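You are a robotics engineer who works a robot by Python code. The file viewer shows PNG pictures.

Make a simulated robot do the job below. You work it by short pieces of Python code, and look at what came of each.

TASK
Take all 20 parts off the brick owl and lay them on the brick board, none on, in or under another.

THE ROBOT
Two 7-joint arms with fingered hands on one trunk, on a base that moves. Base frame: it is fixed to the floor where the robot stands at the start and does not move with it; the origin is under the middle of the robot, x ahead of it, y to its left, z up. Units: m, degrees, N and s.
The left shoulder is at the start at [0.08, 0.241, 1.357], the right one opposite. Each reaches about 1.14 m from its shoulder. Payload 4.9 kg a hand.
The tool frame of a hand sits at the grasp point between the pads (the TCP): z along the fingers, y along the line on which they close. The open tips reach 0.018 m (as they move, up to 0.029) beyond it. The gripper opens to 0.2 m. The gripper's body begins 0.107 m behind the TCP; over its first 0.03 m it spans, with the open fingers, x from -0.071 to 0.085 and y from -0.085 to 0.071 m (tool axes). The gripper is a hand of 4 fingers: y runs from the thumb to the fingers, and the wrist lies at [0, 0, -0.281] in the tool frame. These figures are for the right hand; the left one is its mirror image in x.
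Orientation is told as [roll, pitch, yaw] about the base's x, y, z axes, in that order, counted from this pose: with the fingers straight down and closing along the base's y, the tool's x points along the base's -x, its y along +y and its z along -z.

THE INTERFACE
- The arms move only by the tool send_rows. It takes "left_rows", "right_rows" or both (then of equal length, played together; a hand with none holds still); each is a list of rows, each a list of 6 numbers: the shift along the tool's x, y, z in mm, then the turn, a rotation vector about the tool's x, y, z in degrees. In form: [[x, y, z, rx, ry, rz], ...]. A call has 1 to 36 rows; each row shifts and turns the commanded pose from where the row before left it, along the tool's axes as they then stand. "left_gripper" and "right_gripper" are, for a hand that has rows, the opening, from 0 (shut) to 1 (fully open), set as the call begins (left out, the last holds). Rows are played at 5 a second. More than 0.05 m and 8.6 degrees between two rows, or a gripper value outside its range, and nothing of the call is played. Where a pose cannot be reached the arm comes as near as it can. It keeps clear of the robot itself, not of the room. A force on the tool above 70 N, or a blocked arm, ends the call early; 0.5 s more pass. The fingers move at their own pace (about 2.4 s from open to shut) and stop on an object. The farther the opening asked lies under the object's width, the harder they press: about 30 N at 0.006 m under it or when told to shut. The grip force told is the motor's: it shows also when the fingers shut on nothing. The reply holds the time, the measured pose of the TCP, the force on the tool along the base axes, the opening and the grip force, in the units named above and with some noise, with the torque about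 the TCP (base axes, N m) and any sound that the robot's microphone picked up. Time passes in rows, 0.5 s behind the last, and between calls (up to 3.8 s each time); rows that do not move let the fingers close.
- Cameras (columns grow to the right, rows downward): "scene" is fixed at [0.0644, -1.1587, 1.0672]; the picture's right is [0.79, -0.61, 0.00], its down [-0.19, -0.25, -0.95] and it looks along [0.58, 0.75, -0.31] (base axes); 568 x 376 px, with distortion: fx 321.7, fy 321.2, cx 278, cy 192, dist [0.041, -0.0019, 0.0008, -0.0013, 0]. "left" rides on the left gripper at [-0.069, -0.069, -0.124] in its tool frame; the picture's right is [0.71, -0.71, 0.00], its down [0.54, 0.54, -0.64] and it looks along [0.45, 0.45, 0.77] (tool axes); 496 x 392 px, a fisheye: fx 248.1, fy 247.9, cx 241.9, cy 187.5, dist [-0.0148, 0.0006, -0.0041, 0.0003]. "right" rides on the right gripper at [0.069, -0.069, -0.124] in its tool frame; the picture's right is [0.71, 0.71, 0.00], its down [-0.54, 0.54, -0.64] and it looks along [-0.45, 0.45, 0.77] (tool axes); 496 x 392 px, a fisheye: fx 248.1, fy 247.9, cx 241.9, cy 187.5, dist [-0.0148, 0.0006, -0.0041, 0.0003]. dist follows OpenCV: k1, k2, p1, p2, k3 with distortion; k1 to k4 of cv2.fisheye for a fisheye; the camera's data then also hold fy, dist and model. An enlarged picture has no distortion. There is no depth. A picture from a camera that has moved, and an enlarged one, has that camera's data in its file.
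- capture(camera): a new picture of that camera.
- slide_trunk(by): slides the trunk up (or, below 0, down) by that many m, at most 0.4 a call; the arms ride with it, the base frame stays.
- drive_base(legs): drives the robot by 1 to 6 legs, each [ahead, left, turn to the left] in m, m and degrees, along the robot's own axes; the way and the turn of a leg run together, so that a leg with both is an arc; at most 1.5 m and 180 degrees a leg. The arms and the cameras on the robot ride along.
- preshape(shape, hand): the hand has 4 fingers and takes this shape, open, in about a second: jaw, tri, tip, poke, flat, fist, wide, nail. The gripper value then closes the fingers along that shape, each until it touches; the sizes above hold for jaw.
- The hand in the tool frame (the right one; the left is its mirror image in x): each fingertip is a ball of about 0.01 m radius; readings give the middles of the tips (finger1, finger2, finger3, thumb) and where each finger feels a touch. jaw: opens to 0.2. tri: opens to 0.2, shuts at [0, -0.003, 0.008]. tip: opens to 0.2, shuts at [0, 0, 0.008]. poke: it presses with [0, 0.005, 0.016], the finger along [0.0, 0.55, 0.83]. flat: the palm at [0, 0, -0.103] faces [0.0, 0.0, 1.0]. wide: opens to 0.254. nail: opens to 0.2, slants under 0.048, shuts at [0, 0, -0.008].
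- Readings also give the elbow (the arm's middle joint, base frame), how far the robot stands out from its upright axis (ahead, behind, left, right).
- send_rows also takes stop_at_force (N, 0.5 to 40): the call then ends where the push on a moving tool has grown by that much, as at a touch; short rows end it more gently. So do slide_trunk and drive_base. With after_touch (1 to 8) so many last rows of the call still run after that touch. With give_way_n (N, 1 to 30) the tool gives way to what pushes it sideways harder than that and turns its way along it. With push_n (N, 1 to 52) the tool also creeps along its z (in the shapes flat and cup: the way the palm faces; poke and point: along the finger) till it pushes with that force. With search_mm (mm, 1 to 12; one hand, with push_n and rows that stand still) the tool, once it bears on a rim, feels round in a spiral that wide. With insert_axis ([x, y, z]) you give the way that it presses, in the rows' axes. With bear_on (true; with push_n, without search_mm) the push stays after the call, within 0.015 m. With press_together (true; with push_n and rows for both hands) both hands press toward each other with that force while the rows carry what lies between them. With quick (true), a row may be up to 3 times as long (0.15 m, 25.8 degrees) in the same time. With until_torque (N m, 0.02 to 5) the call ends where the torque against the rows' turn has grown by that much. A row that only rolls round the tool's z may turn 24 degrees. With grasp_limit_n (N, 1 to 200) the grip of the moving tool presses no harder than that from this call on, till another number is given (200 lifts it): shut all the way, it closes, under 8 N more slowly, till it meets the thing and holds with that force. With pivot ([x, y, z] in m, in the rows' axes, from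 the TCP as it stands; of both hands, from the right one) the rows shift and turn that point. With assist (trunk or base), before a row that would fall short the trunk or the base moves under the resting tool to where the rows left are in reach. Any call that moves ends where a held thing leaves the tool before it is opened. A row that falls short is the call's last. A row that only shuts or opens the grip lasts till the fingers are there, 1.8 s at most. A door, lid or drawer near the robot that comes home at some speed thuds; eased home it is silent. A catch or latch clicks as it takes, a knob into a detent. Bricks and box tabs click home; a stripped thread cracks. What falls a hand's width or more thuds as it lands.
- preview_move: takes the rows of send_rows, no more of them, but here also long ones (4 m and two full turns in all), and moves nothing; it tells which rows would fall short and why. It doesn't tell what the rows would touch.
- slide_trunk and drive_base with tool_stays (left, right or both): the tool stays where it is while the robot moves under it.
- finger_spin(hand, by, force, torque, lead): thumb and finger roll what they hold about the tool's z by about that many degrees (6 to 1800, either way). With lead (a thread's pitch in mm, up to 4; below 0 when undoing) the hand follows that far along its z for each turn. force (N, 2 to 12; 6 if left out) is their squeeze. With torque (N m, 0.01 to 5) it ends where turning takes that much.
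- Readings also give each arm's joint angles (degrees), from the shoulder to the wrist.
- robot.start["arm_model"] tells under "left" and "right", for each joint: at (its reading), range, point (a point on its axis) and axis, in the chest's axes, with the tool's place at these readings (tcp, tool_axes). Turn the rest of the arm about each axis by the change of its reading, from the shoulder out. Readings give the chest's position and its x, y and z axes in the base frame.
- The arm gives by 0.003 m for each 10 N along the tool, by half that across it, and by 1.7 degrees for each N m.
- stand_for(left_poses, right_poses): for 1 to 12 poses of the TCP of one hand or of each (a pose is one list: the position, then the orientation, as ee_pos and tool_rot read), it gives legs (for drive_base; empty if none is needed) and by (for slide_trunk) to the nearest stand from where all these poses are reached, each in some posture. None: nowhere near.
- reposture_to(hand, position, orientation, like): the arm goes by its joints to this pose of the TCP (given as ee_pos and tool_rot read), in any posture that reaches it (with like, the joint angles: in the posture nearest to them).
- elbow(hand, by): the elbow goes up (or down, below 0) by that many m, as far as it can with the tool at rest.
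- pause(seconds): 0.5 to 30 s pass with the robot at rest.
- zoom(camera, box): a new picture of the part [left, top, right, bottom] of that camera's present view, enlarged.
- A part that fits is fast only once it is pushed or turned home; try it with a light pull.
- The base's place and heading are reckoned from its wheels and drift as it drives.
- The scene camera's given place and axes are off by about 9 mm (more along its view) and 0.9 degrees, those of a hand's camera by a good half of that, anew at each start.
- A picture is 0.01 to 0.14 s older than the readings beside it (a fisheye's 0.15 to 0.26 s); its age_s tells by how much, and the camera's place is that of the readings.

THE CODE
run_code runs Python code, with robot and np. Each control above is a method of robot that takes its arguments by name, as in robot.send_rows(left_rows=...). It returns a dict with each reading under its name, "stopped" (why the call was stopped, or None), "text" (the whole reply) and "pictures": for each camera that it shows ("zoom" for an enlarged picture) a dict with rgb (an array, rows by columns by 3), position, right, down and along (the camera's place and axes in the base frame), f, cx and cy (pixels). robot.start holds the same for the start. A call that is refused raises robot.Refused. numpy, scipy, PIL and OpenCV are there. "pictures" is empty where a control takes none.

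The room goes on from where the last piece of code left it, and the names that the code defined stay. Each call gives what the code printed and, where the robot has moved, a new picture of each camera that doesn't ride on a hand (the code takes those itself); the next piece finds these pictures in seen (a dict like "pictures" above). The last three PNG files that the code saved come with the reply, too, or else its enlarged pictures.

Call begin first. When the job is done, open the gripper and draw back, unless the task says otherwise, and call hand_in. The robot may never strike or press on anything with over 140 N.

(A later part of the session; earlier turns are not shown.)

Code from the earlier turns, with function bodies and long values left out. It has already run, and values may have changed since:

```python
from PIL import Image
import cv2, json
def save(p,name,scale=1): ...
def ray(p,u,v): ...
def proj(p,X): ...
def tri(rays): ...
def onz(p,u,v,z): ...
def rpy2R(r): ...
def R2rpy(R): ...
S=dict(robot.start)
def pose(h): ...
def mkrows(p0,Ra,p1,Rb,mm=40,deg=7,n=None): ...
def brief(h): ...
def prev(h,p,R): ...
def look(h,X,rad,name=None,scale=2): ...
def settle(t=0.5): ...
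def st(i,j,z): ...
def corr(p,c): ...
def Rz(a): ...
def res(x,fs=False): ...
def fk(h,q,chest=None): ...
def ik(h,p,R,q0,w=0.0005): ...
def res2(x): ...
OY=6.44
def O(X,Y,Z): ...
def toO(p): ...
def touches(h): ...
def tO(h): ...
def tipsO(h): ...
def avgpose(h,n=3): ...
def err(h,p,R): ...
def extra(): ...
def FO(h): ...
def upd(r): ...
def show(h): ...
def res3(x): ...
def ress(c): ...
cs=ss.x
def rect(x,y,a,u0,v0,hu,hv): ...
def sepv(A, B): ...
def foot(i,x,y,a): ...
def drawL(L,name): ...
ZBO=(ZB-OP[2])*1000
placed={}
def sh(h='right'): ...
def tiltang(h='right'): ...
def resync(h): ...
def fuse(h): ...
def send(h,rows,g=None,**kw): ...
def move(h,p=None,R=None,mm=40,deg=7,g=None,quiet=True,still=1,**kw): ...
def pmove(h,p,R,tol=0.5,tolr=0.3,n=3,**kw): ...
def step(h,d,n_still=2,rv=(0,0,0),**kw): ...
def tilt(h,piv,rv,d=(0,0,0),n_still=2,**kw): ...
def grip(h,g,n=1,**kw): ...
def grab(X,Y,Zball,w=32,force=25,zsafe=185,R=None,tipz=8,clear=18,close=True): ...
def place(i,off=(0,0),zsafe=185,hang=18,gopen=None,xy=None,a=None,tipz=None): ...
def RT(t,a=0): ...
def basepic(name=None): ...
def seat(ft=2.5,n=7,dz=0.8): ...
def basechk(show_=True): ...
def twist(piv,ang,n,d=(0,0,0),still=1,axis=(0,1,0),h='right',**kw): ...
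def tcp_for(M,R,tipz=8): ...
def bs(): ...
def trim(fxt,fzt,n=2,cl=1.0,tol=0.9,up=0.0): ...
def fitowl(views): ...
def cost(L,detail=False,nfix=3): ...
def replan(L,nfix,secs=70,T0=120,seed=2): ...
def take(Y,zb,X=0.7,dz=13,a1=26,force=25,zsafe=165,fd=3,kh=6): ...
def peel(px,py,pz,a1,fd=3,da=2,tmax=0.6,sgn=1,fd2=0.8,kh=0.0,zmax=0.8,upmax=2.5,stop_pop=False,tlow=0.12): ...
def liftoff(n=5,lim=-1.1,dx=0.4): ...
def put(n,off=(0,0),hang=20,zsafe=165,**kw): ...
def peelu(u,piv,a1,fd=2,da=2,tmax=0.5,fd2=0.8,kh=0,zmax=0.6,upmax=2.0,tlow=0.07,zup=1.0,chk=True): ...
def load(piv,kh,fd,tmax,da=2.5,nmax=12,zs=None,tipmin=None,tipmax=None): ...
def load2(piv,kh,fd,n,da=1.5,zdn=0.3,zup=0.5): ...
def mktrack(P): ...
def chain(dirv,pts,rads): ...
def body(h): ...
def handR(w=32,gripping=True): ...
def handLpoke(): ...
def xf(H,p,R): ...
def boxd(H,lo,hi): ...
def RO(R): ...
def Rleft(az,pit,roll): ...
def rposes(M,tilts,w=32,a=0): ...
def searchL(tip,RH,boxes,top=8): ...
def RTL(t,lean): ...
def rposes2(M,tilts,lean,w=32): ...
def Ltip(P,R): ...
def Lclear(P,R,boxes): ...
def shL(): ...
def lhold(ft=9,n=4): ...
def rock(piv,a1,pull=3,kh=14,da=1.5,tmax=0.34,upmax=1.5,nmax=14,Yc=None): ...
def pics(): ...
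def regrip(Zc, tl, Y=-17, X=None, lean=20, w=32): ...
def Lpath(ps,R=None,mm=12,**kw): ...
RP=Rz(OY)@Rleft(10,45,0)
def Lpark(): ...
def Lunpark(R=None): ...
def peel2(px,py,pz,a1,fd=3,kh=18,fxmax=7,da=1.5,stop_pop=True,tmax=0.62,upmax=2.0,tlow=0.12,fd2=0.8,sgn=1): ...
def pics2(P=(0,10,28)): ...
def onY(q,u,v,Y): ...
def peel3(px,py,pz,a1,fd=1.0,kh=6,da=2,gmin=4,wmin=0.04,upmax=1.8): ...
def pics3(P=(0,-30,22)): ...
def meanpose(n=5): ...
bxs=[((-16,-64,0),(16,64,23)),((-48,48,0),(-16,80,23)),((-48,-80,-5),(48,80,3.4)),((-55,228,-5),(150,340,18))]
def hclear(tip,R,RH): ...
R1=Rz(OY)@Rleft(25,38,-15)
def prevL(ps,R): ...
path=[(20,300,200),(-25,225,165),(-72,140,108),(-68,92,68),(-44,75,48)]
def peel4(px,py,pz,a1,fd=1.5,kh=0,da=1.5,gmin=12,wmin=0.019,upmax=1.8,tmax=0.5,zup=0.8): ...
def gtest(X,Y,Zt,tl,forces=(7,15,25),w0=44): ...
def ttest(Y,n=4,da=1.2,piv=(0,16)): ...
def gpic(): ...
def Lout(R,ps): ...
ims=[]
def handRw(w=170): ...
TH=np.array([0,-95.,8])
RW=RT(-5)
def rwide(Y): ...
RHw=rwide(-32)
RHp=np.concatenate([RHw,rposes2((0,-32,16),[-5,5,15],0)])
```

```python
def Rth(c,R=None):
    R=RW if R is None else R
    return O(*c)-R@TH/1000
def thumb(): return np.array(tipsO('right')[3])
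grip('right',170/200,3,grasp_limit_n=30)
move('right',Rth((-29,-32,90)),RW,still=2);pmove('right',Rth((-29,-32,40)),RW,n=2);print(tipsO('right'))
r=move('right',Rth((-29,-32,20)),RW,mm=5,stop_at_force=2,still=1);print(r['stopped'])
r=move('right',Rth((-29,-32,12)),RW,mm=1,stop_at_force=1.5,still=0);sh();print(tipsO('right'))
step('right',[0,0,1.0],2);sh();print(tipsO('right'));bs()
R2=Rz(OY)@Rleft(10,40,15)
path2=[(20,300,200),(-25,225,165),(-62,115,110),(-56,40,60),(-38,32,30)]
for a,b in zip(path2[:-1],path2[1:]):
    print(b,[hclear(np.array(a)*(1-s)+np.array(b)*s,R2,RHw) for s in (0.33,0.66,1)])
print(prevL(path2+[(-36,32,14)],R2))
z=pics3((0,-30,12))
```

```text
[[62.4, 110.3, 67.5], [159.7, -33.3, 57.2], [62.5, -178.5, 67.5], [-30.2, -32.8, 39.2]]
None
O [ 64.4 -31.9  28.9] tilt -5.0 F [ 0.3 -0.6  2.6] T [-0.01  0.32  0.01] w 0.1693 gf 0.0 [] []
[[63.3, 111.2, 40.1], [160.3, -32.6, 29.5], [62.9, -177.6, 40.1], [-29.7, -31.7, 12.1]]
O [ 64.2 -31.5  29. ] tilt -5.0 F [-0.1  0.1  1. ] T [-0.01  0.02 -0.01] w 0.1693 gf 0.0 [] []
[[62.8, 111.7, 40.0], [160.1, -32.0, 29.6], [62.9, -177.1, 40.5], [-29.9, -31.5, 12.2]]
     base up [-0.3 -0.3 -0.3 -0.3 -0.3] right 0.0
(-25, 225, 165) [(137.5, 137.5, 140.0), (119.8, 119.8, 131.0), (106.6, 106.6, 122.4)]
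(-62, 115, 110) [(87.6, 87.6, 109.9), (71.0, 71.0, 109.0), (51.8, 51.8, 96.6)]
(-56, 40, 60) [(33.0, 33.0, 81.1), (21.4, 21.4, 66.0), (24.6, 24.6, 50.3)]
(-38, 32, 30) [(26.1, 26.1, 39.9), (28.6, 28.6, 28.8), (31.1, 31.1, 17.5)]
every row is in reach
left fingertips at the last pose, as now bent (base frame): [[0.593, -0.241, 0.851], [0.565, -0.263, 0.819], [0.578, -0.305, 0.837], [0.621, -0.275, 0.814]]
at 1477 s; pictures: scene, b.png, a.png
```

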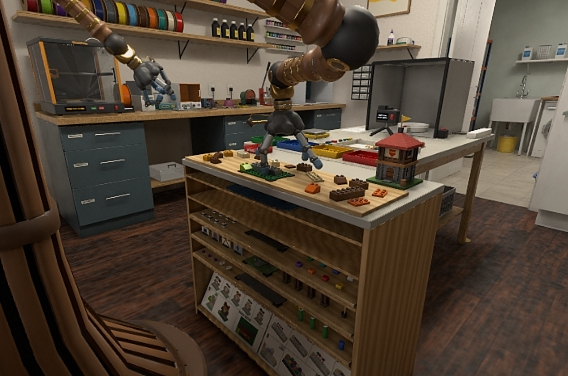

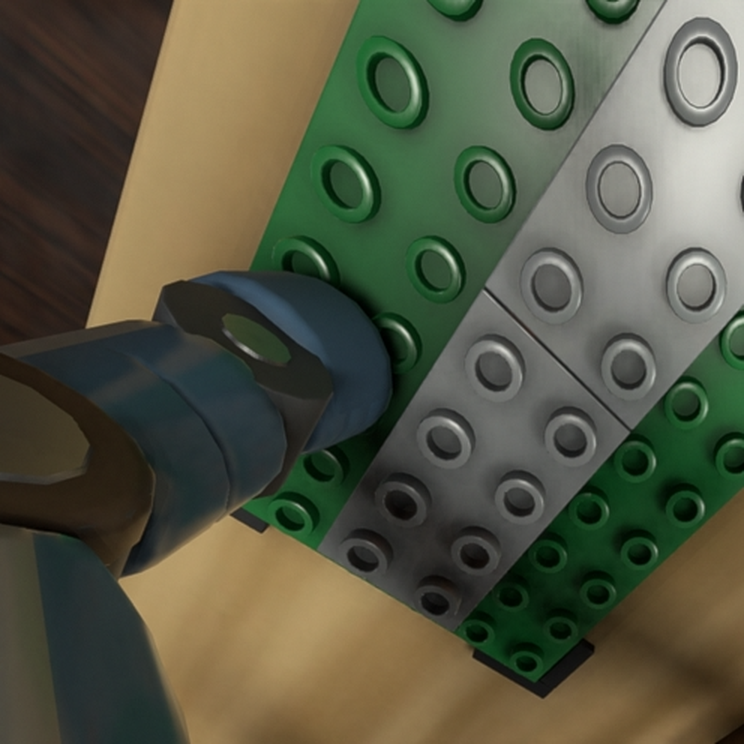

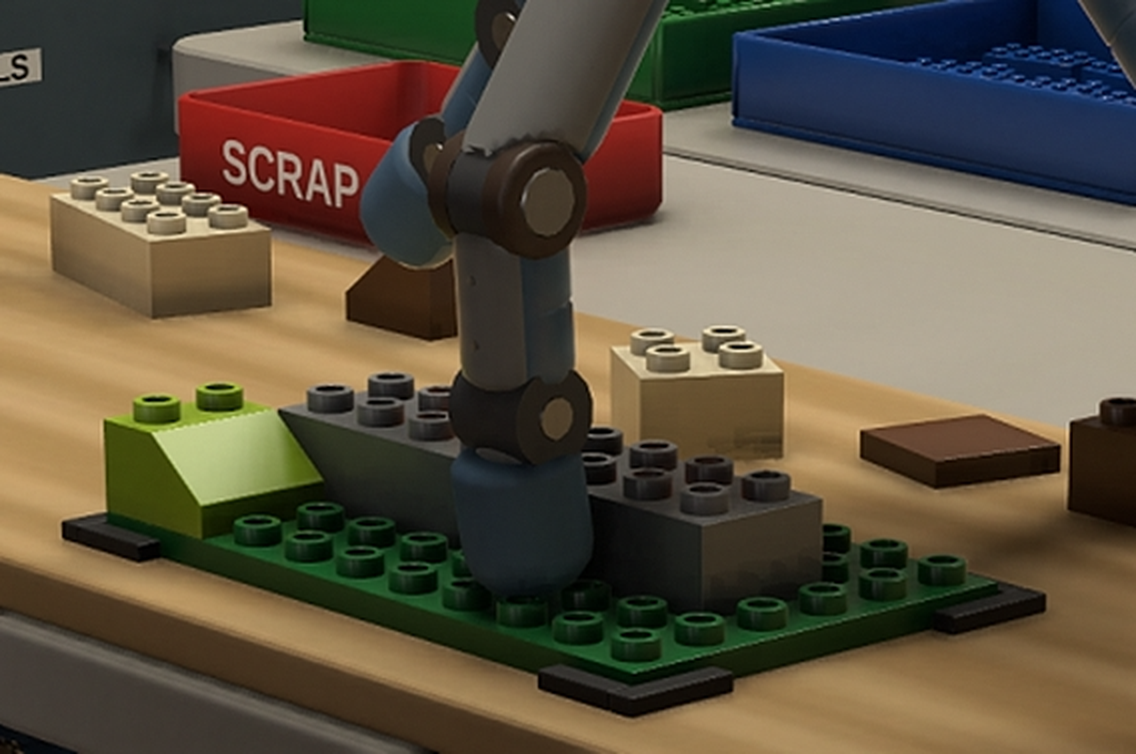

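```python
step('right',[0,0,2.3],2);print(thumb(),FO('right'))
Lpath(path2[:2],R2,mm=35);Lpath(path2[2:4],R2,mm=15)
pmove('left',Ltip(path2[3],R2),R2,n=2);shL()
Lpath(path2[4:],R2,mm=6,stop_at_force=3)
pmove('left',Ltip((-36,32,21),R2),R2,n=2,mm=4);shL()
r=move('left',Ltip((-36,32,8),R2),R2,mm=1.5,stop_at_force=3,still=0);print(r['stopped']);shL()
lhold(11,6);bs();sh()
z=pics3((-10,0,12))
```

```text
[-29.6 -32.1  13.4] (array([-0.1,  0.2,  0.2]), array([ 0.01, -0.  , -0.02]))
L tip [-25.3, 226.3, 162.8] F [-0.5  0.1 -0.5] [] []
L tip [-55.8, 39.1, 60.2] F [-1.2 -0.3 -0.9] [] []
L tip [-56.1, 39.0, 60.3] F [ 0.2 -0.1 -0.1] [] []
L tip [-38.0, 32.3, 29.5] F [ 0.5 -0.2  0.2] [] []
L tip [-38.2, 31.9, 19.9] F [ 0.4 -0.1  0.2] [] []
None
L tip [-36.9, 32.1, 12.8] F [-0.2 -0.1  6.8] [] []
L tip [-37.6, 31.1, 12.8] F [-3.1  1.3 11.2] [] []
     base up [-2.2 -0.3 -0.3 -0.3 -0.3] right -0.7
O [ 65.1 -32.7  32.3] tilt -5.2 F [-0.   0.1  0.1] T [-0.   -0.02 -0.04] w 0.1693 gf 0.0 [] []
at 1495 s; pictures: scene, b.png, a.png
```

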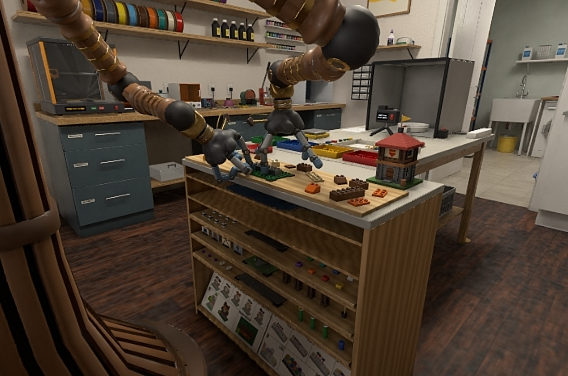

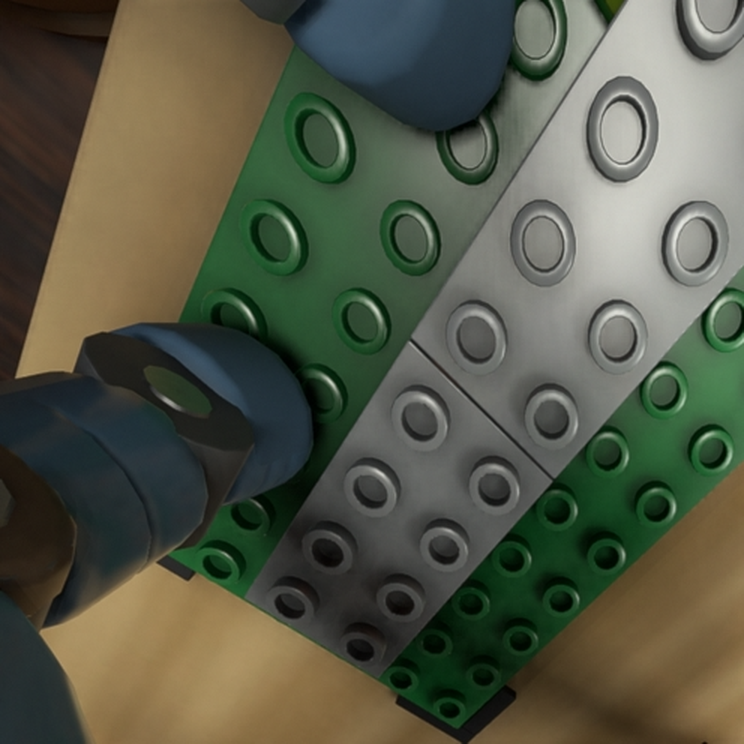

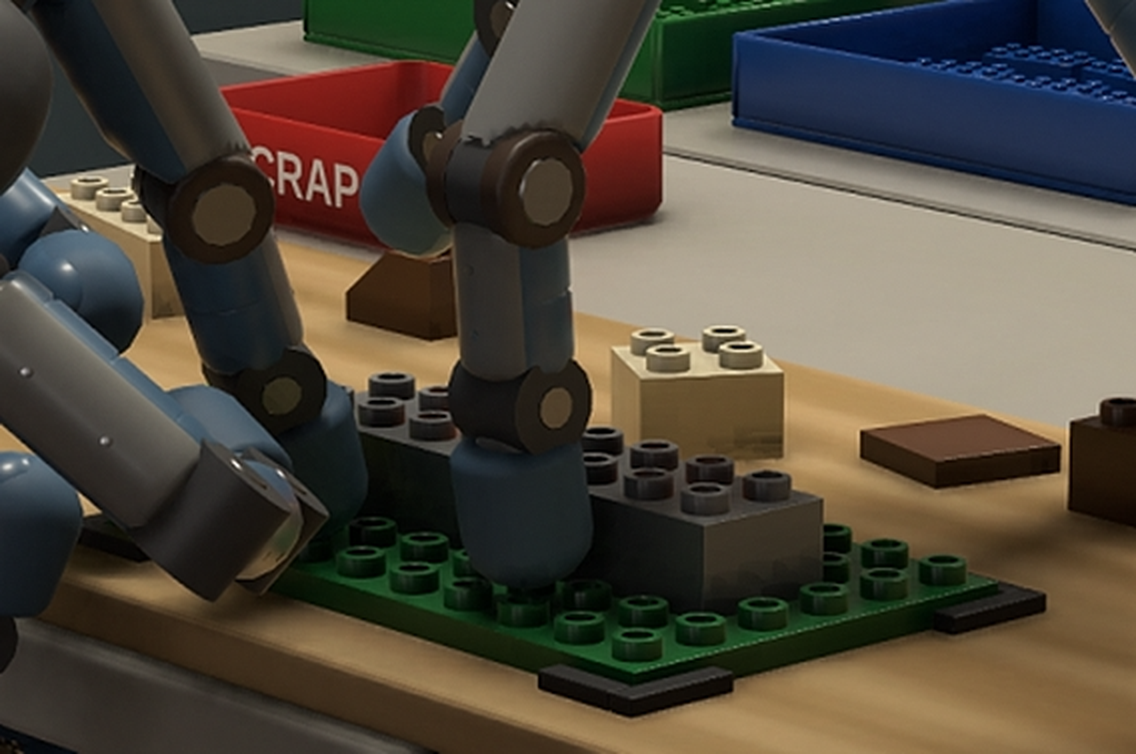

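```python
def mktrack2(P,box):
    z0=robot.zoom(camera='scene',box=box)['pictures']['zoom'];q=corr(z0,cs);u,v=np.round(proj(q,O(*P))[0]).astype(int)
    gr=lambda z:cv2.cvtColor(z['rgb'],cv2.COLOR_RGB2GRAY).astype(np.float32)
    st_={'t':gr(z0)[v-18:v+20,u-30:u+31],'p':np.array([u,v],float)};s_=np.linalg.norm(O(*P)-q['position'])/q['f']*1000
    def f():
        g=gr(robot.zoom(camera='scene',box=box)['pictures']['zoom']);a,b=np.round(st_['p']).astype(int)
        y0,x0=max(0,b-18-45),max(0,a-30-25)
        m=cv2.matchTemplate(g[y0:b+20+20,x0:a+31+45],st_['t'],cv2.TM_CCOEFF_NORMED);_,mx,_,l=cv2.minMaxLoc(m)
        p=np.array([x0+l[0]+30,y0+l[1]+18],float)
        if np.abs(p-st_['p']).max()>10 or mx<0.9:
            a,b=p.astype(int);st_['t']=g[b-18:b+20,a-30:a+31];st_['p']=p
        return round((p[0]-u)*s_,1),round((v-p[1])*s_,1),round(mx,2)
    return f
tk=mktrack2((-8,-56,21.5),[258,156,290,179])
def push(n,dx=0.5,ratio=0.3,Nmax=20,upstop=3.0,ff=0.0):
    for k in range(n):
        f,t=FO('right');N=-f[0]
        if N>Nmax: print('N high');return False
        dz=float(np.clip(0.33*(ratio*max(N,0)+f[2]),-0.6,1.0))+ff
        r=step('right',[dx,float(np.clip(0.15*f[1],-.3,.3)),dz],2);f,t=FO('right');o,_=basechk(False);tr=tk()
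        print('th',thumb(),'F',f,'w',S['right_grip_width'],'touch',(tO('right') or [0]*4)[3],'stud',tr,'base up',o[1:,1].round(1),'r',o[1:,0].mean().round(1),'L',FO('left')[0],*extra())
        if r['stopped'] or o[1:,1].max()>1.5: print('ABORT');return False
        if tr[1]>upstop: return True
push(8,dx=0.8);push(14,dx=0.5,upstop=2.0)
z=pics3((0,-30,12))
```

```text
th [-28.8 -32.5  15.2] F [-0.2 -0.1 -0.1] w 0.1693 touch 0 stud (np.float64(0.0), np.float64(0.0), 1.0) base up [-0.3 -0.3 -0.3 -0.3] r 0.3 L [-3.2  1.3 10.9]
th [-28.2 -32.9  14.7] F [-0.1  0.2  0.1] w 0.1693 touch 0 stud (np.float64(0.0), np.float64(0.0), 0.99) base up [-0.3 -0.3 -0.3 -0.3] r 0.3 L [-2.9  1.2 11.3]
th [-27.2 -31.6  15.1] F [0.9 0.3 0.3] w 0.1693 touch 0 stud (np.float64(0.0), np.float64(0.0), 0.99) base up [-0.3 -0.3 -0.3 -0.3] r 0.3 L [-3.1  1.3 11.4]
th [-26.9 -31.9  15.2] F [-0.4  0.1 -0. ] w 0.1693 touch 0 stud (np.float64(0.2), np.float64(0.0), 0.99) base up [-0.3 -0.3 -0.3 -0.3] r 0.3 L [-3.   1.3 11.5]
th [-26.3 -31.8  15.5] F [-0.3 -0.  -0.2] w 0.1693 touch 0 stud (np.float64(0.2), np.float64(0.0), 0.99) base up [-0.3 -0.3 -0.3 -0.3] r 0.4 L [-3.   1.5 11.5]
th [-25.2 -32.6  15.1] F [ 0.3 -0.1 -0.1] w 0.1694 touch 0 stud (np.float64(0.2), np.float64(0.0), 0.99) base up [-0.3 -0.3 -0.3 -0.3] r 0.5 L [-3.   1.5 12.1]
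th [-23.4 -30.4  14. ] F [-0.9 -0.2  0.1] w 0.1694 touch 0 stud (np.float64(0.2), np.float64(0.0), 0.99) base up [-0.3 -0.3 -0.3 -0.3] r 0.5 L [-3.1  1.8 11.4]
th [-25.1 -32.7  16.2] F [-1.   0.8 -0.1] w 0.1694 touch 0 stud (np.float64(0.2), np.float64(0.0), 0.99) base up [-0.3 -0.3 -0.3 -0.3] r 0.5 L [-2.9  1.1 11.8]
th [-23.4 -32.2  16.6] F [-1.1 -0.1  0.3] w 0.1696 touch 0 stud (np.float64(0.2), np.float64(0.0), 0.98) base up [-0.3 -0.3 -0.3 -0.3] r 0.5 L [-3.   1.5 11.3]
th [-23.5 -32.2  16.6] F [-1.3  0.1  0.4] w 0.1696 touch 0 stud (np.float64(0.4), np.float64(0.0), 0.98) base up [-0.3 -0.3 -0.3 -0.3] r 0.6 L [-3.3  0.8 11.4]
th [-24.5 -30.7  16. ] F [-1.7  0.3 -0.4] w 0.1696 touch 0 stud (np.float64(0.4), np.float64(0.0), 0.98) base up [-0.3 -0.3 -0.3 -0.3] r 0.6 L [-3.1  0.6 11.2]
th [-24.5 -30.7  16. ] F [-1.7  0.  -0.4] w 0.1696 touch 0 stud (np.float64(0.4), np.float64(0.0), 0.97) base up [-0.3 -0.3 -0.3 -0.3] r 0.6 L [-3.3  1.  11.6]
th [-23.2 -32.5  15.6] F [-1.4  0.1 -0.2] w 0.1696 touch 0 stud (np.float64(0.4), np.float64(0.0), 0.97) base up [-0.1 -0.3 -0.1 -0.3] r 0.7 L [-3.6  1.2 11.7]
th [-23.1 -32.3  15.7] F [-2.  -0.1  0.1] w 0.1696 touch 0 stud (np.float64(0.4), np.float64(0.0), 0.96) base up [-0.1 -0.3 -0.1 -0.3] r 0.7 L [-3.1  1.3 11.6]
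th [-21.6 -31.4  16. ] F [-2.6  0.3  0.1] w 0.1697 touch 0 stud (np.float64(0.6), np.float64(0.0), 0.96) base up [-0.1 -0.1 -0.1 -0.3] r 0.7 L [-3.2  1.1 11.4]
th [-21.8 -31.6  16.1] F [-2.4 -0.2 -0.1] w 0.1696 touch 0 stud (np.float64(0.6), np.float64(0.0), 0.96) base up [-0.1 -0.1 -0.1 -0.1] r 0.8 L [-3.4  1.3 11.7]
th [-23.  -31.9  16. ] F [-2.6 -0.   0.4] w 0.1697 touch 0 stud (np.float64(0.6), np.float64(0.0), 0.95) base up [-0.1 -0.1 -0.1 -0.1] r 0.8 L [-3.3  1.7 11.6]
th [-22.7 -32.   18.2] F [-2.4  0.4  0.3] w 0.1697 touch 0 stud (np.float64(0.6), np.float64(0.0), 0.94) base up [-0.1 -0.1 -0.1 -0.1] r 0.9 L [-3.   1.1 11.4]
th [-21.3 -32.9  17.1] F [-2.4  0.7 -0.2] w 0.1697 touch 0 stud (np.float64(0.8), np.float64(0.0), 0.93) base up [-0.1 -0.1 -0.1 -0.1] r 0.9 L [-3.5  0.9 11.7]
th [-21.  -32.5  17.3] F [-2.5 -0.  -0.1] w 0.1697 touch 0 stud (np.float64(0.8), np.float64(0.2), 0.93) base up [-0.1 -0.1 -0.1 -0.1] r 1.0 L [-3.4  1.  11.6]
th [-20.7 -31.   19.5] F [-3.2  0.4  0.3] w 0.1696 touch [-14.7, -31.6, 19.3] stud (np.float64(0.8), np.float64(0.2), 0.94) base up [-0.1 -0.1 -0.1 -0.1] r 1.0 L [-3.5  0.8 11.6]
th [-20.6 -30.9  19.5] F [-3.4  0.1  0. ] w 0.1696 touch [-14.1, -30.6, 19.2] stud (np.float64(0.8), np.float64(0.2), 0.94) base up [-0.1 -0.1 -0.1 -0.1] r 1.1 L [-2.9  1.1 11.4]
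at 1511 s; pictures: scene, b.png, a.png
```

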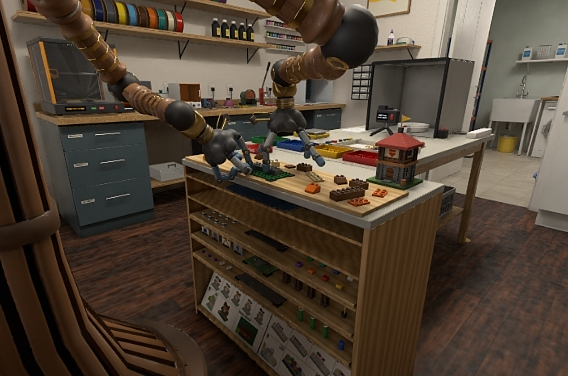

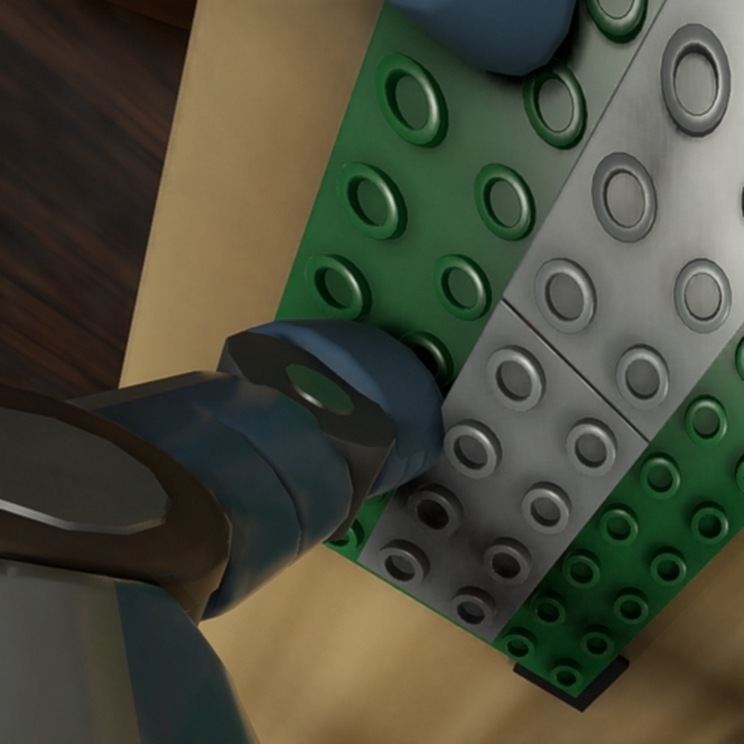

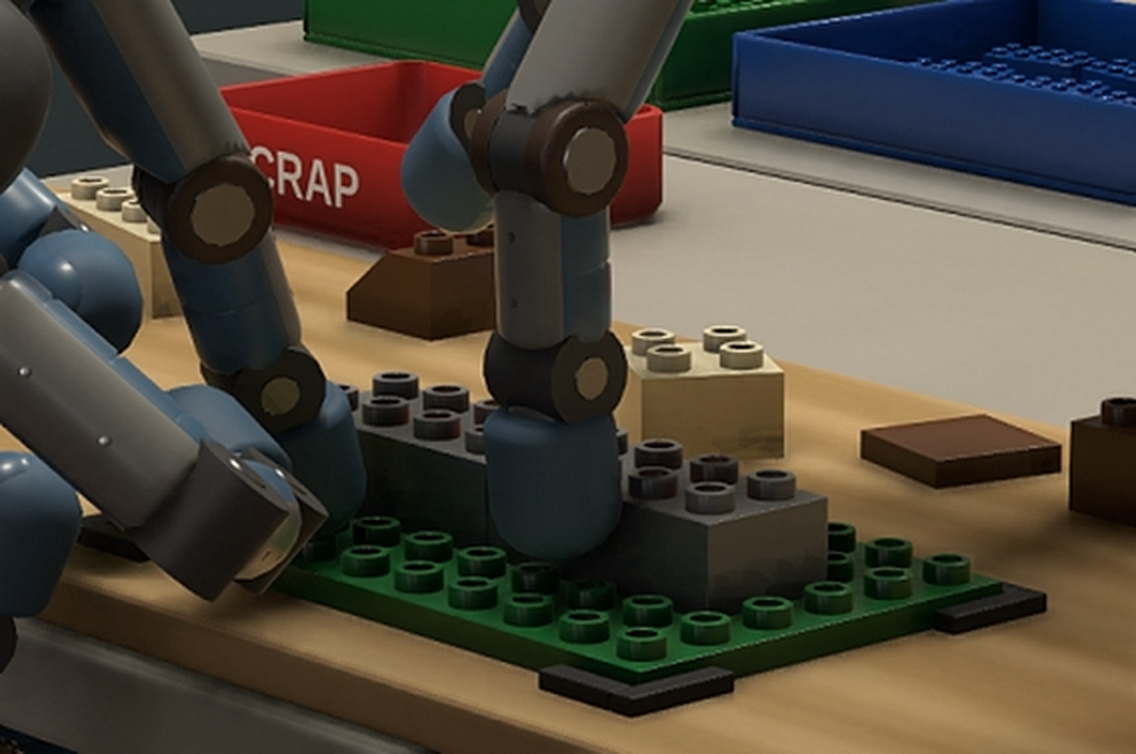

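```python
move('right',Rth((-30,-32,19)),RW,mm=3,still=1);move('right',Rth((-30,-32,45)),RW,mm=8,still=1);sh()
Lout(R2,[(-37,32,22),(-39,32,32),(-56,40,60),(-62,115,110),(-25,225,165),(20,300,200)]);Lpath([(10,640,220)],RP,mm=35)
move('right',Rth((-30,-32,100)),RW,mm=20,still=1);bs()
x,y,a=placed['tan2'];R=RT(0,a)
move('right',O(x,y,90),R,g=46/200,still=6)
for h in (11,13.5,16):
    Zt=ZBO+h+8
    pmove('right',O(x,y,Zt),R,n=3,tol=0.3,mm=8)
    for F in (7,20):
        grip('right',0,1,grasp_limit_n=F);step('right',[0,0,0],2);f=S['right_fingertips'];print(h,F,toO(pose('right')[0])[2].round(1),'w',S['right_grip_width'],'centres',round((f[1][1]-f[3][1])*1000,1),f[1],f[3],[t for t in S['right_touch'] if t],FO('right')[0],extra())
        if h>15: break
    grip('right',44/200,4)
move('right',O(x,y,90),R,mm=10,still=1)
look('right',O(x,y,0),0.07,'c.png',1)
```

```text
O [ 66.  -33.8  60.6] tilt -5.3 F [ 0.1 -0.3  0.2] T [-0.01  0.    0.01] w 0.169 gf 0.1 [] []
L tip [-40.0, 32.4, 31.7] F [-0.2  0.   0.6] [] []
L tip [20.6, 300.4, 199.6] F [-0.8  0.1 -0.3] [] []
L tip [10.7, 640.7, 218.6] F [-0.4  0.9 -0.3] [] []
     base up [-0.1 -0.  -0.  -0.  -0. ] right 1.2
Traceback (most recent call last):
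  File "code160", line 10, in <module>
    grip('right',0,1,grasp_limit_n=F);step('right',[0,0,0],2);f=S['right_fingertips'];print(h,F,toO(pose('right')[0])[2].round(1),'w',S['right_grip_width'],'centres',round((f[1][1]-f[3][1])*1000,1),f[1],f[3],[t for t in S['right_touch'] if t],FO('right')[0],extra())
                                                                                                                                                                                                                            ~^^^^^^^^^^^^^^^
KeyError: 'right_touch'
at 1533 s; pictures: scene, 2396_zoom.png
```

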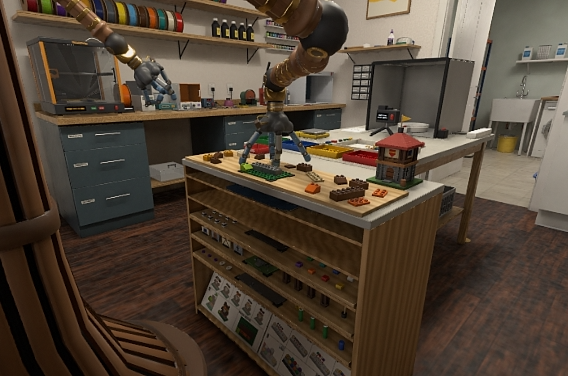

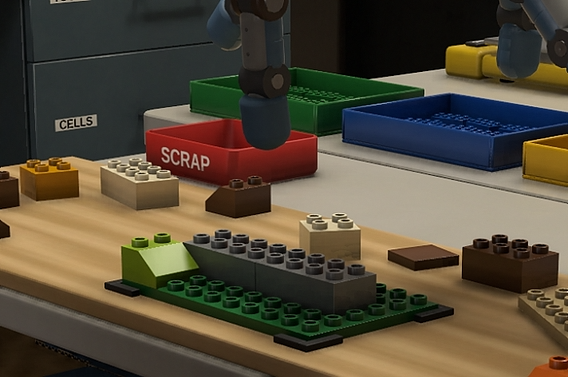

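```python
print(S['text'][-900:]);step('right',[0,0,0],2);sh();print(S['right_fingertips'])
look('right',O(x,y,5),0.06,'c.png',1.5)
```

```text
: [89.9, 113.1, -130.1, 114.1, 30.4, -0.3, -110.8]
left_elbow: [0.0797, 0.3272, 1.5075]
right_ee_pos: [0.7526, -0.2311, 0.8142]
right_tool_rot: [-0.2, 0.1, -23.7]
right_contact_force: [-0.5, -0.8, 7.2]
right_mean force: [-0.01, -0.7, 2.98]
right_wrist_torque: [-0.05, -0.02, -0.03]
right_grip_width: 0.0149
right_grasp_force: 6.8
right_shape: tip
right_fingertips: [[0.1189, -0.0003, 0.0047], [-0.0001, 0.0205, 0.01], [-0.1255, -0.0004, 0.0017], [-0.0002, -0.0196, 0.0091]]
right_joint angles: [18.2, 69.7, -98.9, 80.5, 70.7, -78.7, 7.7]
right_elbow: [0.5956, -0.6023, 1.1964]
right joints allow a turn about the tool's z of: [190.0, -180.0]
trunk travel left (down, up): [-0.375, 0.465]
robot x, y, heading: [0.0622, -0.342, 8.0]
stands out: [0.82, 0.3, 0.743, 0.411]
chest position: [0.0759, -0.3455, 1.3565]
chest axes: [[0.9901, 0.1398, -0.009], [-0.1398, 0.9902, 0.0025], [0.0093, -0.0012, 1.0]]
O [100.7  60.8  16.5] tilt 0.2 F [-0.2 -0.2  2.8] T [-0.05  0.03 -0.05] w 0.0148 gf 7.0 [] []
[[0.1149, 0.0005, 0.0066], [-0.0001, 0.0205, 0.01], [-0.1159, -0.0002, 0.0056], [-0.0001, -0.0196, 0.0087]]
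at 1534 s; pictures: scene, c.png
```

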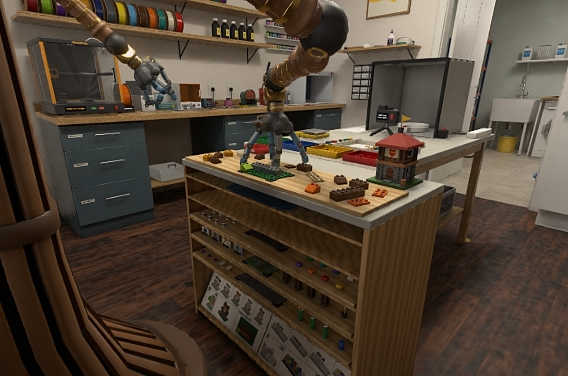

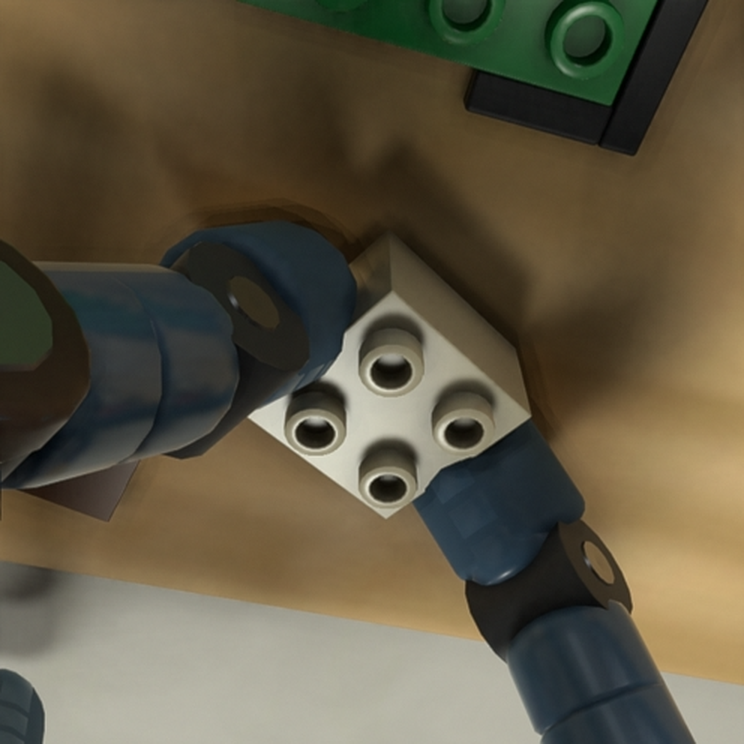

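```python
def rep(tag):
    f=S['right_fingertips'];print(tag,'Z',toO(pose('right')[0])[2].round(1),'w',S['right_grip_width'],'gf',S['right_grasp_force'],'centres',round((f[1][1]-f[3][1])*1000,1),f[1],f[3],[t for t in S.get('right_touch',[]) if t],FO('right')[0],extra())
grip('right',0,1,grasp_limit_n=20);step('right',[0,0,0],2);rep('slow+20')
grip('right',52/200,5);pmove('right',O(x,y,ZBO+12.5+8),R,n=2,tol=0.3);rep('open')
grip('right',0,1,grasp_limit_n=25);step('right',[0,0,0],2);rep('fast25')
look('right',O(x,y,5),0.06,'b.png',1.5)
grip('right',52/200,5);rep('open')
move('right',O(x,y,90),R,mm=10,still=1)
look('right',O(x,y,0),0.07,'c.png',1)
```

```text
slow+20 Z 16.2 w 0.0146 gf 20.1 centres 36.9 [0.0001, 0.0193, 0.0086] [0.0005, -0.0176, 0.0095] [[-0.0001, 0.0163, 0.0101], [-0.0002, -0.0151, 0.0091]] [-0.  -0.5  1.5] []
open Z 14.9 w 0.0528 gf 0.0 centres 72.8 [0.0002, 0.0363, 0.0081] [-0.0004, -0.0365, 0.0085] [] [ 0.1 -0.2 -0. ] []
fast25 Z 15.3 w 0.0184 gf 25.1 centres 36.9 [-0.0002, 0.0192, 0.0081] [0.0, -0.0177, 0.0083] [] [0.  0.1 1. ] []
open Z 14.9 w 0.052 gf 0.1 centres 72.4 [0.0, 0.0365, 0.0078] [0.0001, -0.0359, 0.0081] [] [-0.  -0.3  0.7] []
at 1545 s; pictures: scene, b.png, c.png
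```

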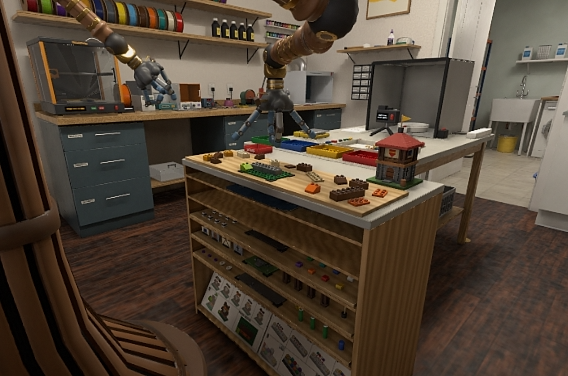

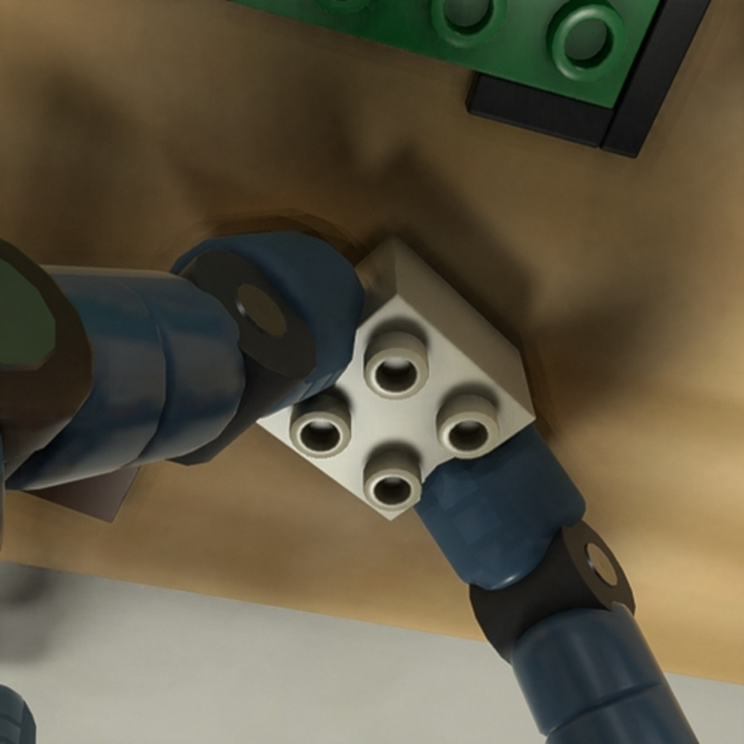

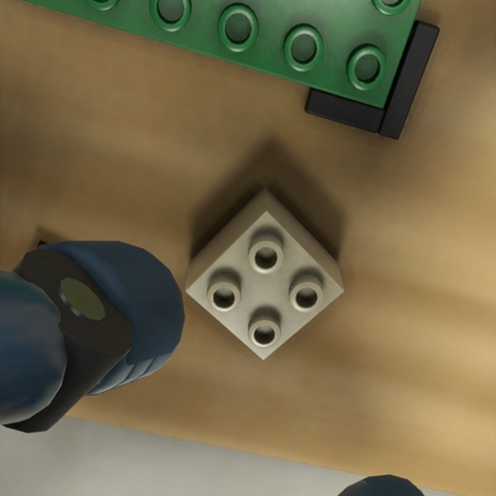

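```python
pmove('right',O(x,y,ZBO+14.3+8),R,n=3,tol=0.3,mm=10,g=52/200);rep('open')
grip('right',0,1,grasp_limit_n=25);step('right',[0,0,0],2);rep('fast25 h14')
for k in range(3): step('right',[0,0,4],3);rep('lifted')
look('right',pose('right')[0],0.06,'b.png',1.5)
r=move('right',O(x,y,ZBO+19),R,mm=1.5,stop_at_force=2,still=0);rep('down')
grip('right',52/200,5)
# same with a width command instead of shut
pmove('right',O(x,y,ZBO+13.5+8),R,n=3,tol=0.3,mm=10)
grip('right',24/200,8,grasp_limit_n=200);rep('cmd24')
grip('right',20/200,5);rep('cmd20')
grip('right',52/200,5);rep('open')
move('right',O(x,y,90),R,mm=10,still=1)
look('right',O(x,y,0),0.07,'c.png',1)
```

```text
open Z 16.6 w 0.052 gf 0.1 centres 72.4 [0.0, 0.0365, 0.0078] [0.0001, -0.0359, 0.0081] [] [ 0.3  0.1 -0.3] []
fast25 h14 Z 16.0 w 0.0188 gf 25.4 centres 38.6 [0.0002, 0.0206, 0.0085] [-0.0004, -0.018, 0.0081] [[-0.0001, 0.0167, 0.0084], [-0.0002, -0.0145, 0.0081]] [-0. -0.  0.] []
lifted Z 21.1 w 0.0183 gf 25.3 centres 38.6 [0.0002, 0.0206, 0.0085] [-0.0004, -0.018, 0.0081] [[-0.0003, 0.0166, 0.0083], [-0.0003, -0.0157, 0.0083]] [ 0.2 -0.1  0.2] []
lifted Z 24.5 w 0.0183 gf 25.3 centres 38.6 [0.0002, 0.0206, 0.0085] [-0.0004, -0.018, 0.0081] [[0.0002, 0.0171, 0.0079], [0.0001, -0.0148, 0.0078]] [-0.  -0.1  0.3] []
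lifted Z 28.1 w 0.0183 gf 25.2 centres 38.6 [0.0002, 0.0206, 0.0085] [-0.0004, -0.018, 0.0081] [[-0.0005, 0.0175, 0.0074], [-0.0005, -0.015, 0.0085]] [ 0.  -0.2  0.2] []
down Z 15.9 w 0.0183 gf 25.2 centres 36.9 [0.0, 0.0189, 0.0074] [-0.0004, -0.018, 0.0081] [[0.0007, 0.0161, 0.0087], [0.0001, -0.0151, 0.0086]] [-0.3 -0.2  0.8] ["stopped in row 10 (right hand): the force on the tool changed by as much as was asked; the commanded pose now lies on the row's line, as far along as the tool got"]
cmd24 Z 16.0 w 0.0315 gf 30.1 centres 44.1 [0.0003, 0.0227, 0.0062] [0.0004, -0.0214, 0.0066] [[-0.0004, 0.0155, 0.0066], [-0.0006, -0.0163, 0.0056]] [-0.1  0.1  0. ] []
cmd20 Z 16.0 w 0.0315 gf 30.5 centres 44.1 [0.0003, 0.0227, 0.0062] [0.0004, -0.0214, 0.0066] [[-0.0003, 0.0158, 0.0065], [0.0, -0.0158, 0.0058]] [-0.2  0.1 -0.1] []
open Z 16.0 w 0.0528 gf 0.0 centres 70.7 [-0.0007, 0.0349, 0.0086] [-0.0005, -0.0358, 0.0085] [] [ 0.  -0.1 -0.2] []
at 1568 s; pictures: scene, b.png, c.png
```

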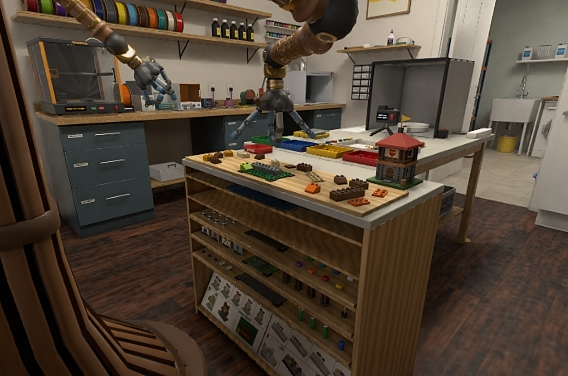

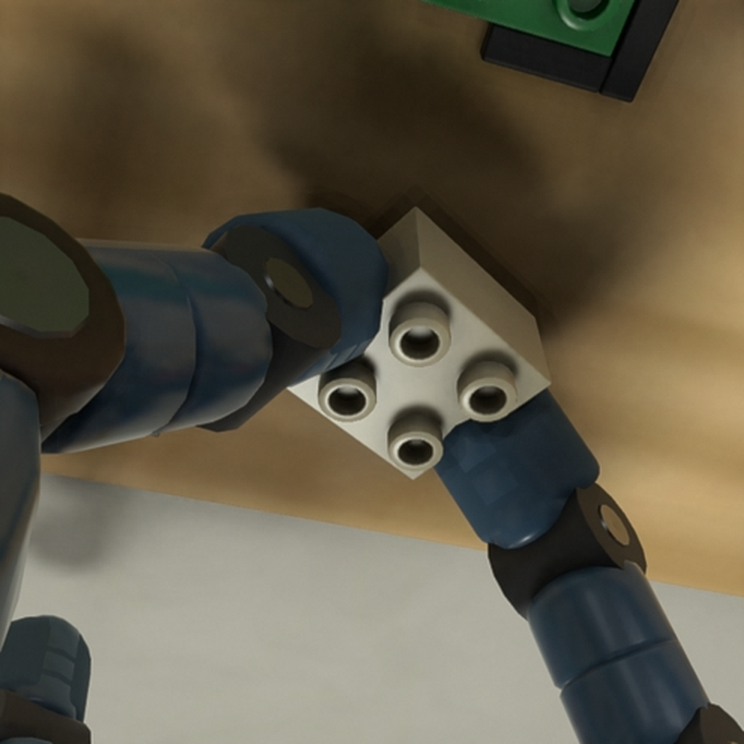

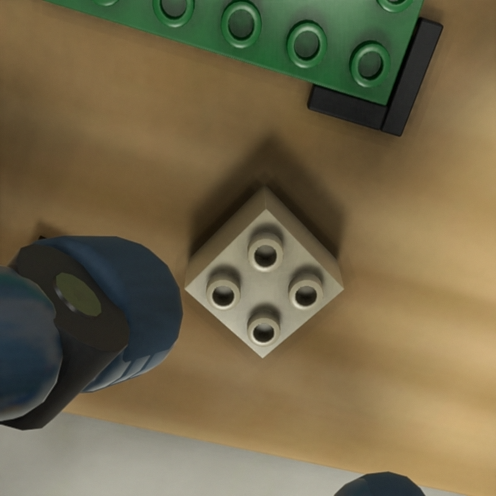

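```python
grab(0.8,-32,16.0,zsafe=90,R=RT(-1.5),clear=12,close=False);rep('open')
Lpath(path[:2],R1,mm=35);Lpath(path[2:4],R1,mm=15)
pmove('left',Ltip(path[3],R1),R1,n=2)
Lpath([(-46,75,48)],R1,mm=6,stop_at_force=3)
pmove('left',Ltip((-40,72,38),R1),R1,n=2,mm=4)
r=move('left',Ltip((-40,72,26),R1),R1,mm=1.5,stop_at_force=3,still=0);lhold(9,5);bs()
grip('right',24/200,8,grasp_limit_n=200);rep('cmd24');sh();print(tipsO('right'));bs()
z=pics3((0,-30,12))
```

```text
open Z 24.7 w 0.0445 gf 0.0 centres 63.8 [0.0001, 0.032, 0.0077] [-0.0005, -0.0318, 0.0072] [] [-0.1 -0.1  0.3] []
L tip [-23.8, 226.5, 164.8] F [-0.9 -0.5  0.6] [] []
L tip [-67.5, 93.0, 67.5] F [-0.6  0.4  0.4] [] []
L tip [-45.5, 75.4, 47.4] F [ 0.2 -0.2  0.7] [] []
L tip [-41.7, 73.0, 30.4] F [-0.   0.   5.7] [[-40.8, 72.4, 23.9]] []
     base up [-0.1 -0.3 -0.1 -0.  -0. ] right 1.2
cmd24 Z 24.5 w 0.0315 gf 29.9 centres 40.3 [0.0, 0.0203, 0.0056] [-0.0003, -0.02, 0.0055] [[0.0005, 0.0177, 0.0052], [-0.0006, -0.0139, 0.0054]] [-1.1 -0.1  0.4] []
O [ -0.2 -33.3  24.5] tilt -1.4 F [-1.1 -0.1  0.4] T [ 0.02  0.03 -0.03] w 0.0315 gf 29.9 [[17.6, -32.8, 19.7], [-14.0, -34.0, 18.8]] []
[[-0.4, 85.5, 19.3], [20.2, -33.3, 19.4], [0.5, -148.9, 19.2], [-20.1, -33.7, 18.5]]
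     base up [-0.   0.1  0.1  0.1  0.1] right 1.4
at 1595 s; pictures: scene, b.png, a.png
```

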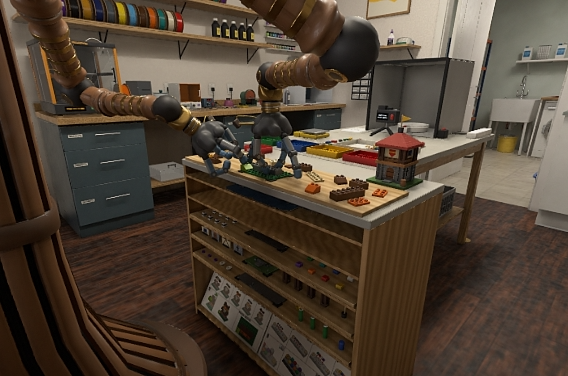

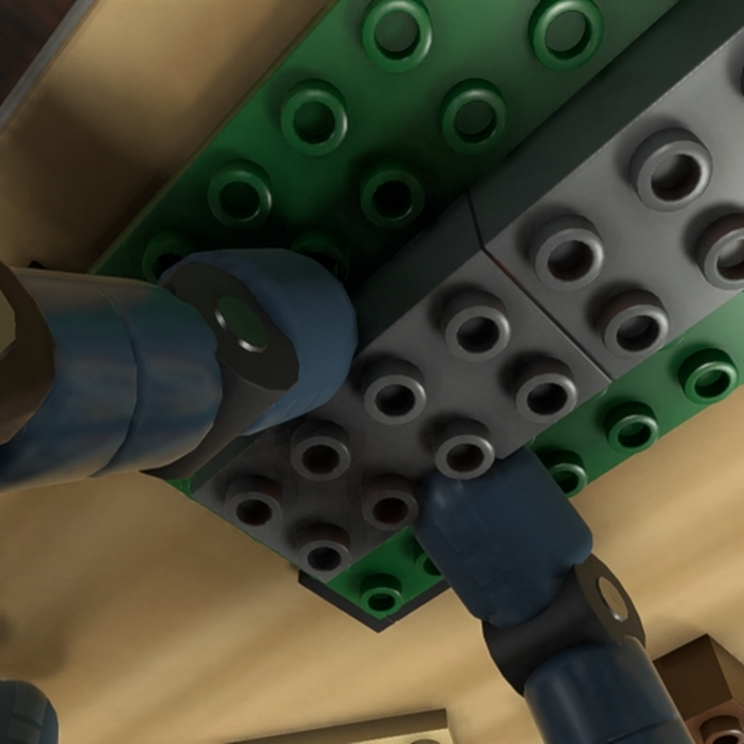

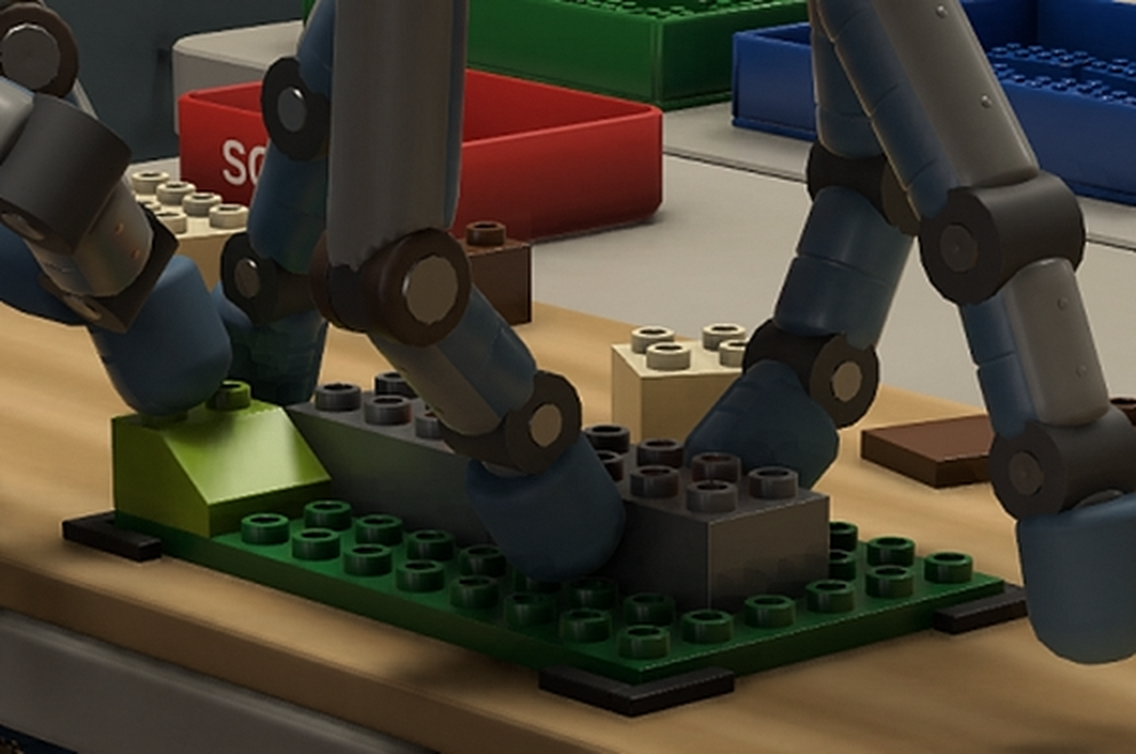

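```python
lhold(10,4)
grip('right',37/200,4);rep('open')
pmove('right',O(1.2,-32,24.5),RT(-2),n=2,tol=0.3)
for i in range(6):
    step('right',[0,0,-0.5],2);f,t=FO('right');print(toO(pose('right')[0]).round(1),f,t)
    if f[2]>1.5: break
for w,dz in ((31,0),(29,-0.5),(27,-0.5),(25,-0.5)):
    step('right',[0,0,dz],3,g=w/200,grasp_limit_n=200);rep('cmd%d'%w);print('   ',[tipsO('right')[k] for k in(1,3)])
    if FO('right')[0][2]>9: break
bs();z=pics3((0,-30,12))
```

```text
L tip [-39.6, 72.3, 29.0] F [-0.8  0.7  7.1] [[-40.5, 72.0, 24.3]] []
open Z 24.7 w 0.0364 gf 0.0 centres 56.5 [-0.0001, 0.028, 0.0079] [-0.0001, -0.0285, 0.0074] [] [-0. -0. -0.] []
[  0.2 -32.5  23.6] [ 0.3  0.1 -0.3] [ 0.02 -0.   -0.03]
[  0.4 -32.3  22.6] [-0.1  0.1  0. ] [0.   0.01 0.01]
[  0.  -31.8  22.1] [ 0.4 -0.   0.8] [-0.   -0.01  0.01]
[  0.2 -32.   22.2] [0.4 0.1 0.6] [-0.   -0.01 -0.01]
[  0.4 -32.8  21.4] [0.5 0.1 2.8] [ 0.02 -0.25  0.  ]
cmd31 Z 21.2 w 0.0349 gf 22.4 centres 37.8 [0.0001, 0.0189, 0.0039] [0.0008, -0.0189, 0.0037] [[0.0, 0.0158, 0.0038], [0.0002, -0.0161, 0.0056]] [ 1.1 -0.4  2.9] []
    [[19.1, -32.8, 18.0], [-18.6, -32.1, 16.8]]
cmd29 Z 21.2 w 0.0345 gf 27.9 centres 37.2 [0.0, 0.0183, 0.0042] [0.0008, -0.0189, 0.0037] [[0.0, 0.0154, 0.005], [0.0004, -0.0161, 0.0052]] [ 0.7 -0.7  3. ] []
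    [[18.8, -32.9, 17.7], [-18.3, -32.1, 16.8]]
cmd27 Z 21.2 w 0.0347 gf 29.8 centres 37.2 [0.0, 0.0183, 0.0042] [0.0008, -0.0189, 0.0037] [[0.0001, 0.0155, 0.0057], [0.0003, -0.016, 0.0046]] [ 1.  -0.6  2.4] []
    [[18.7, -32.9, 17.7], [-18.4, -32.1, 16.8]]
cmd25 Z 21.0 w 0.0347 gf 29.6 centres 37.2 [0.0, 0.0183, 0.0042] [0.0008, -0.0189, 0.0037] [[-0.0002, 0.0148, 0.0051], [0.0002, -0.017, 0.0048]] [-0.1 -0.2  5.7] []
    [[18.8, -32.9, 17.5], [-18.3, -32.1, 16.6]]
     base up [-0.1 -0.1 -0.3 -0.3 -0.3] right 0.5
at 1611 s; pictures: scene, b.png, a.png
```

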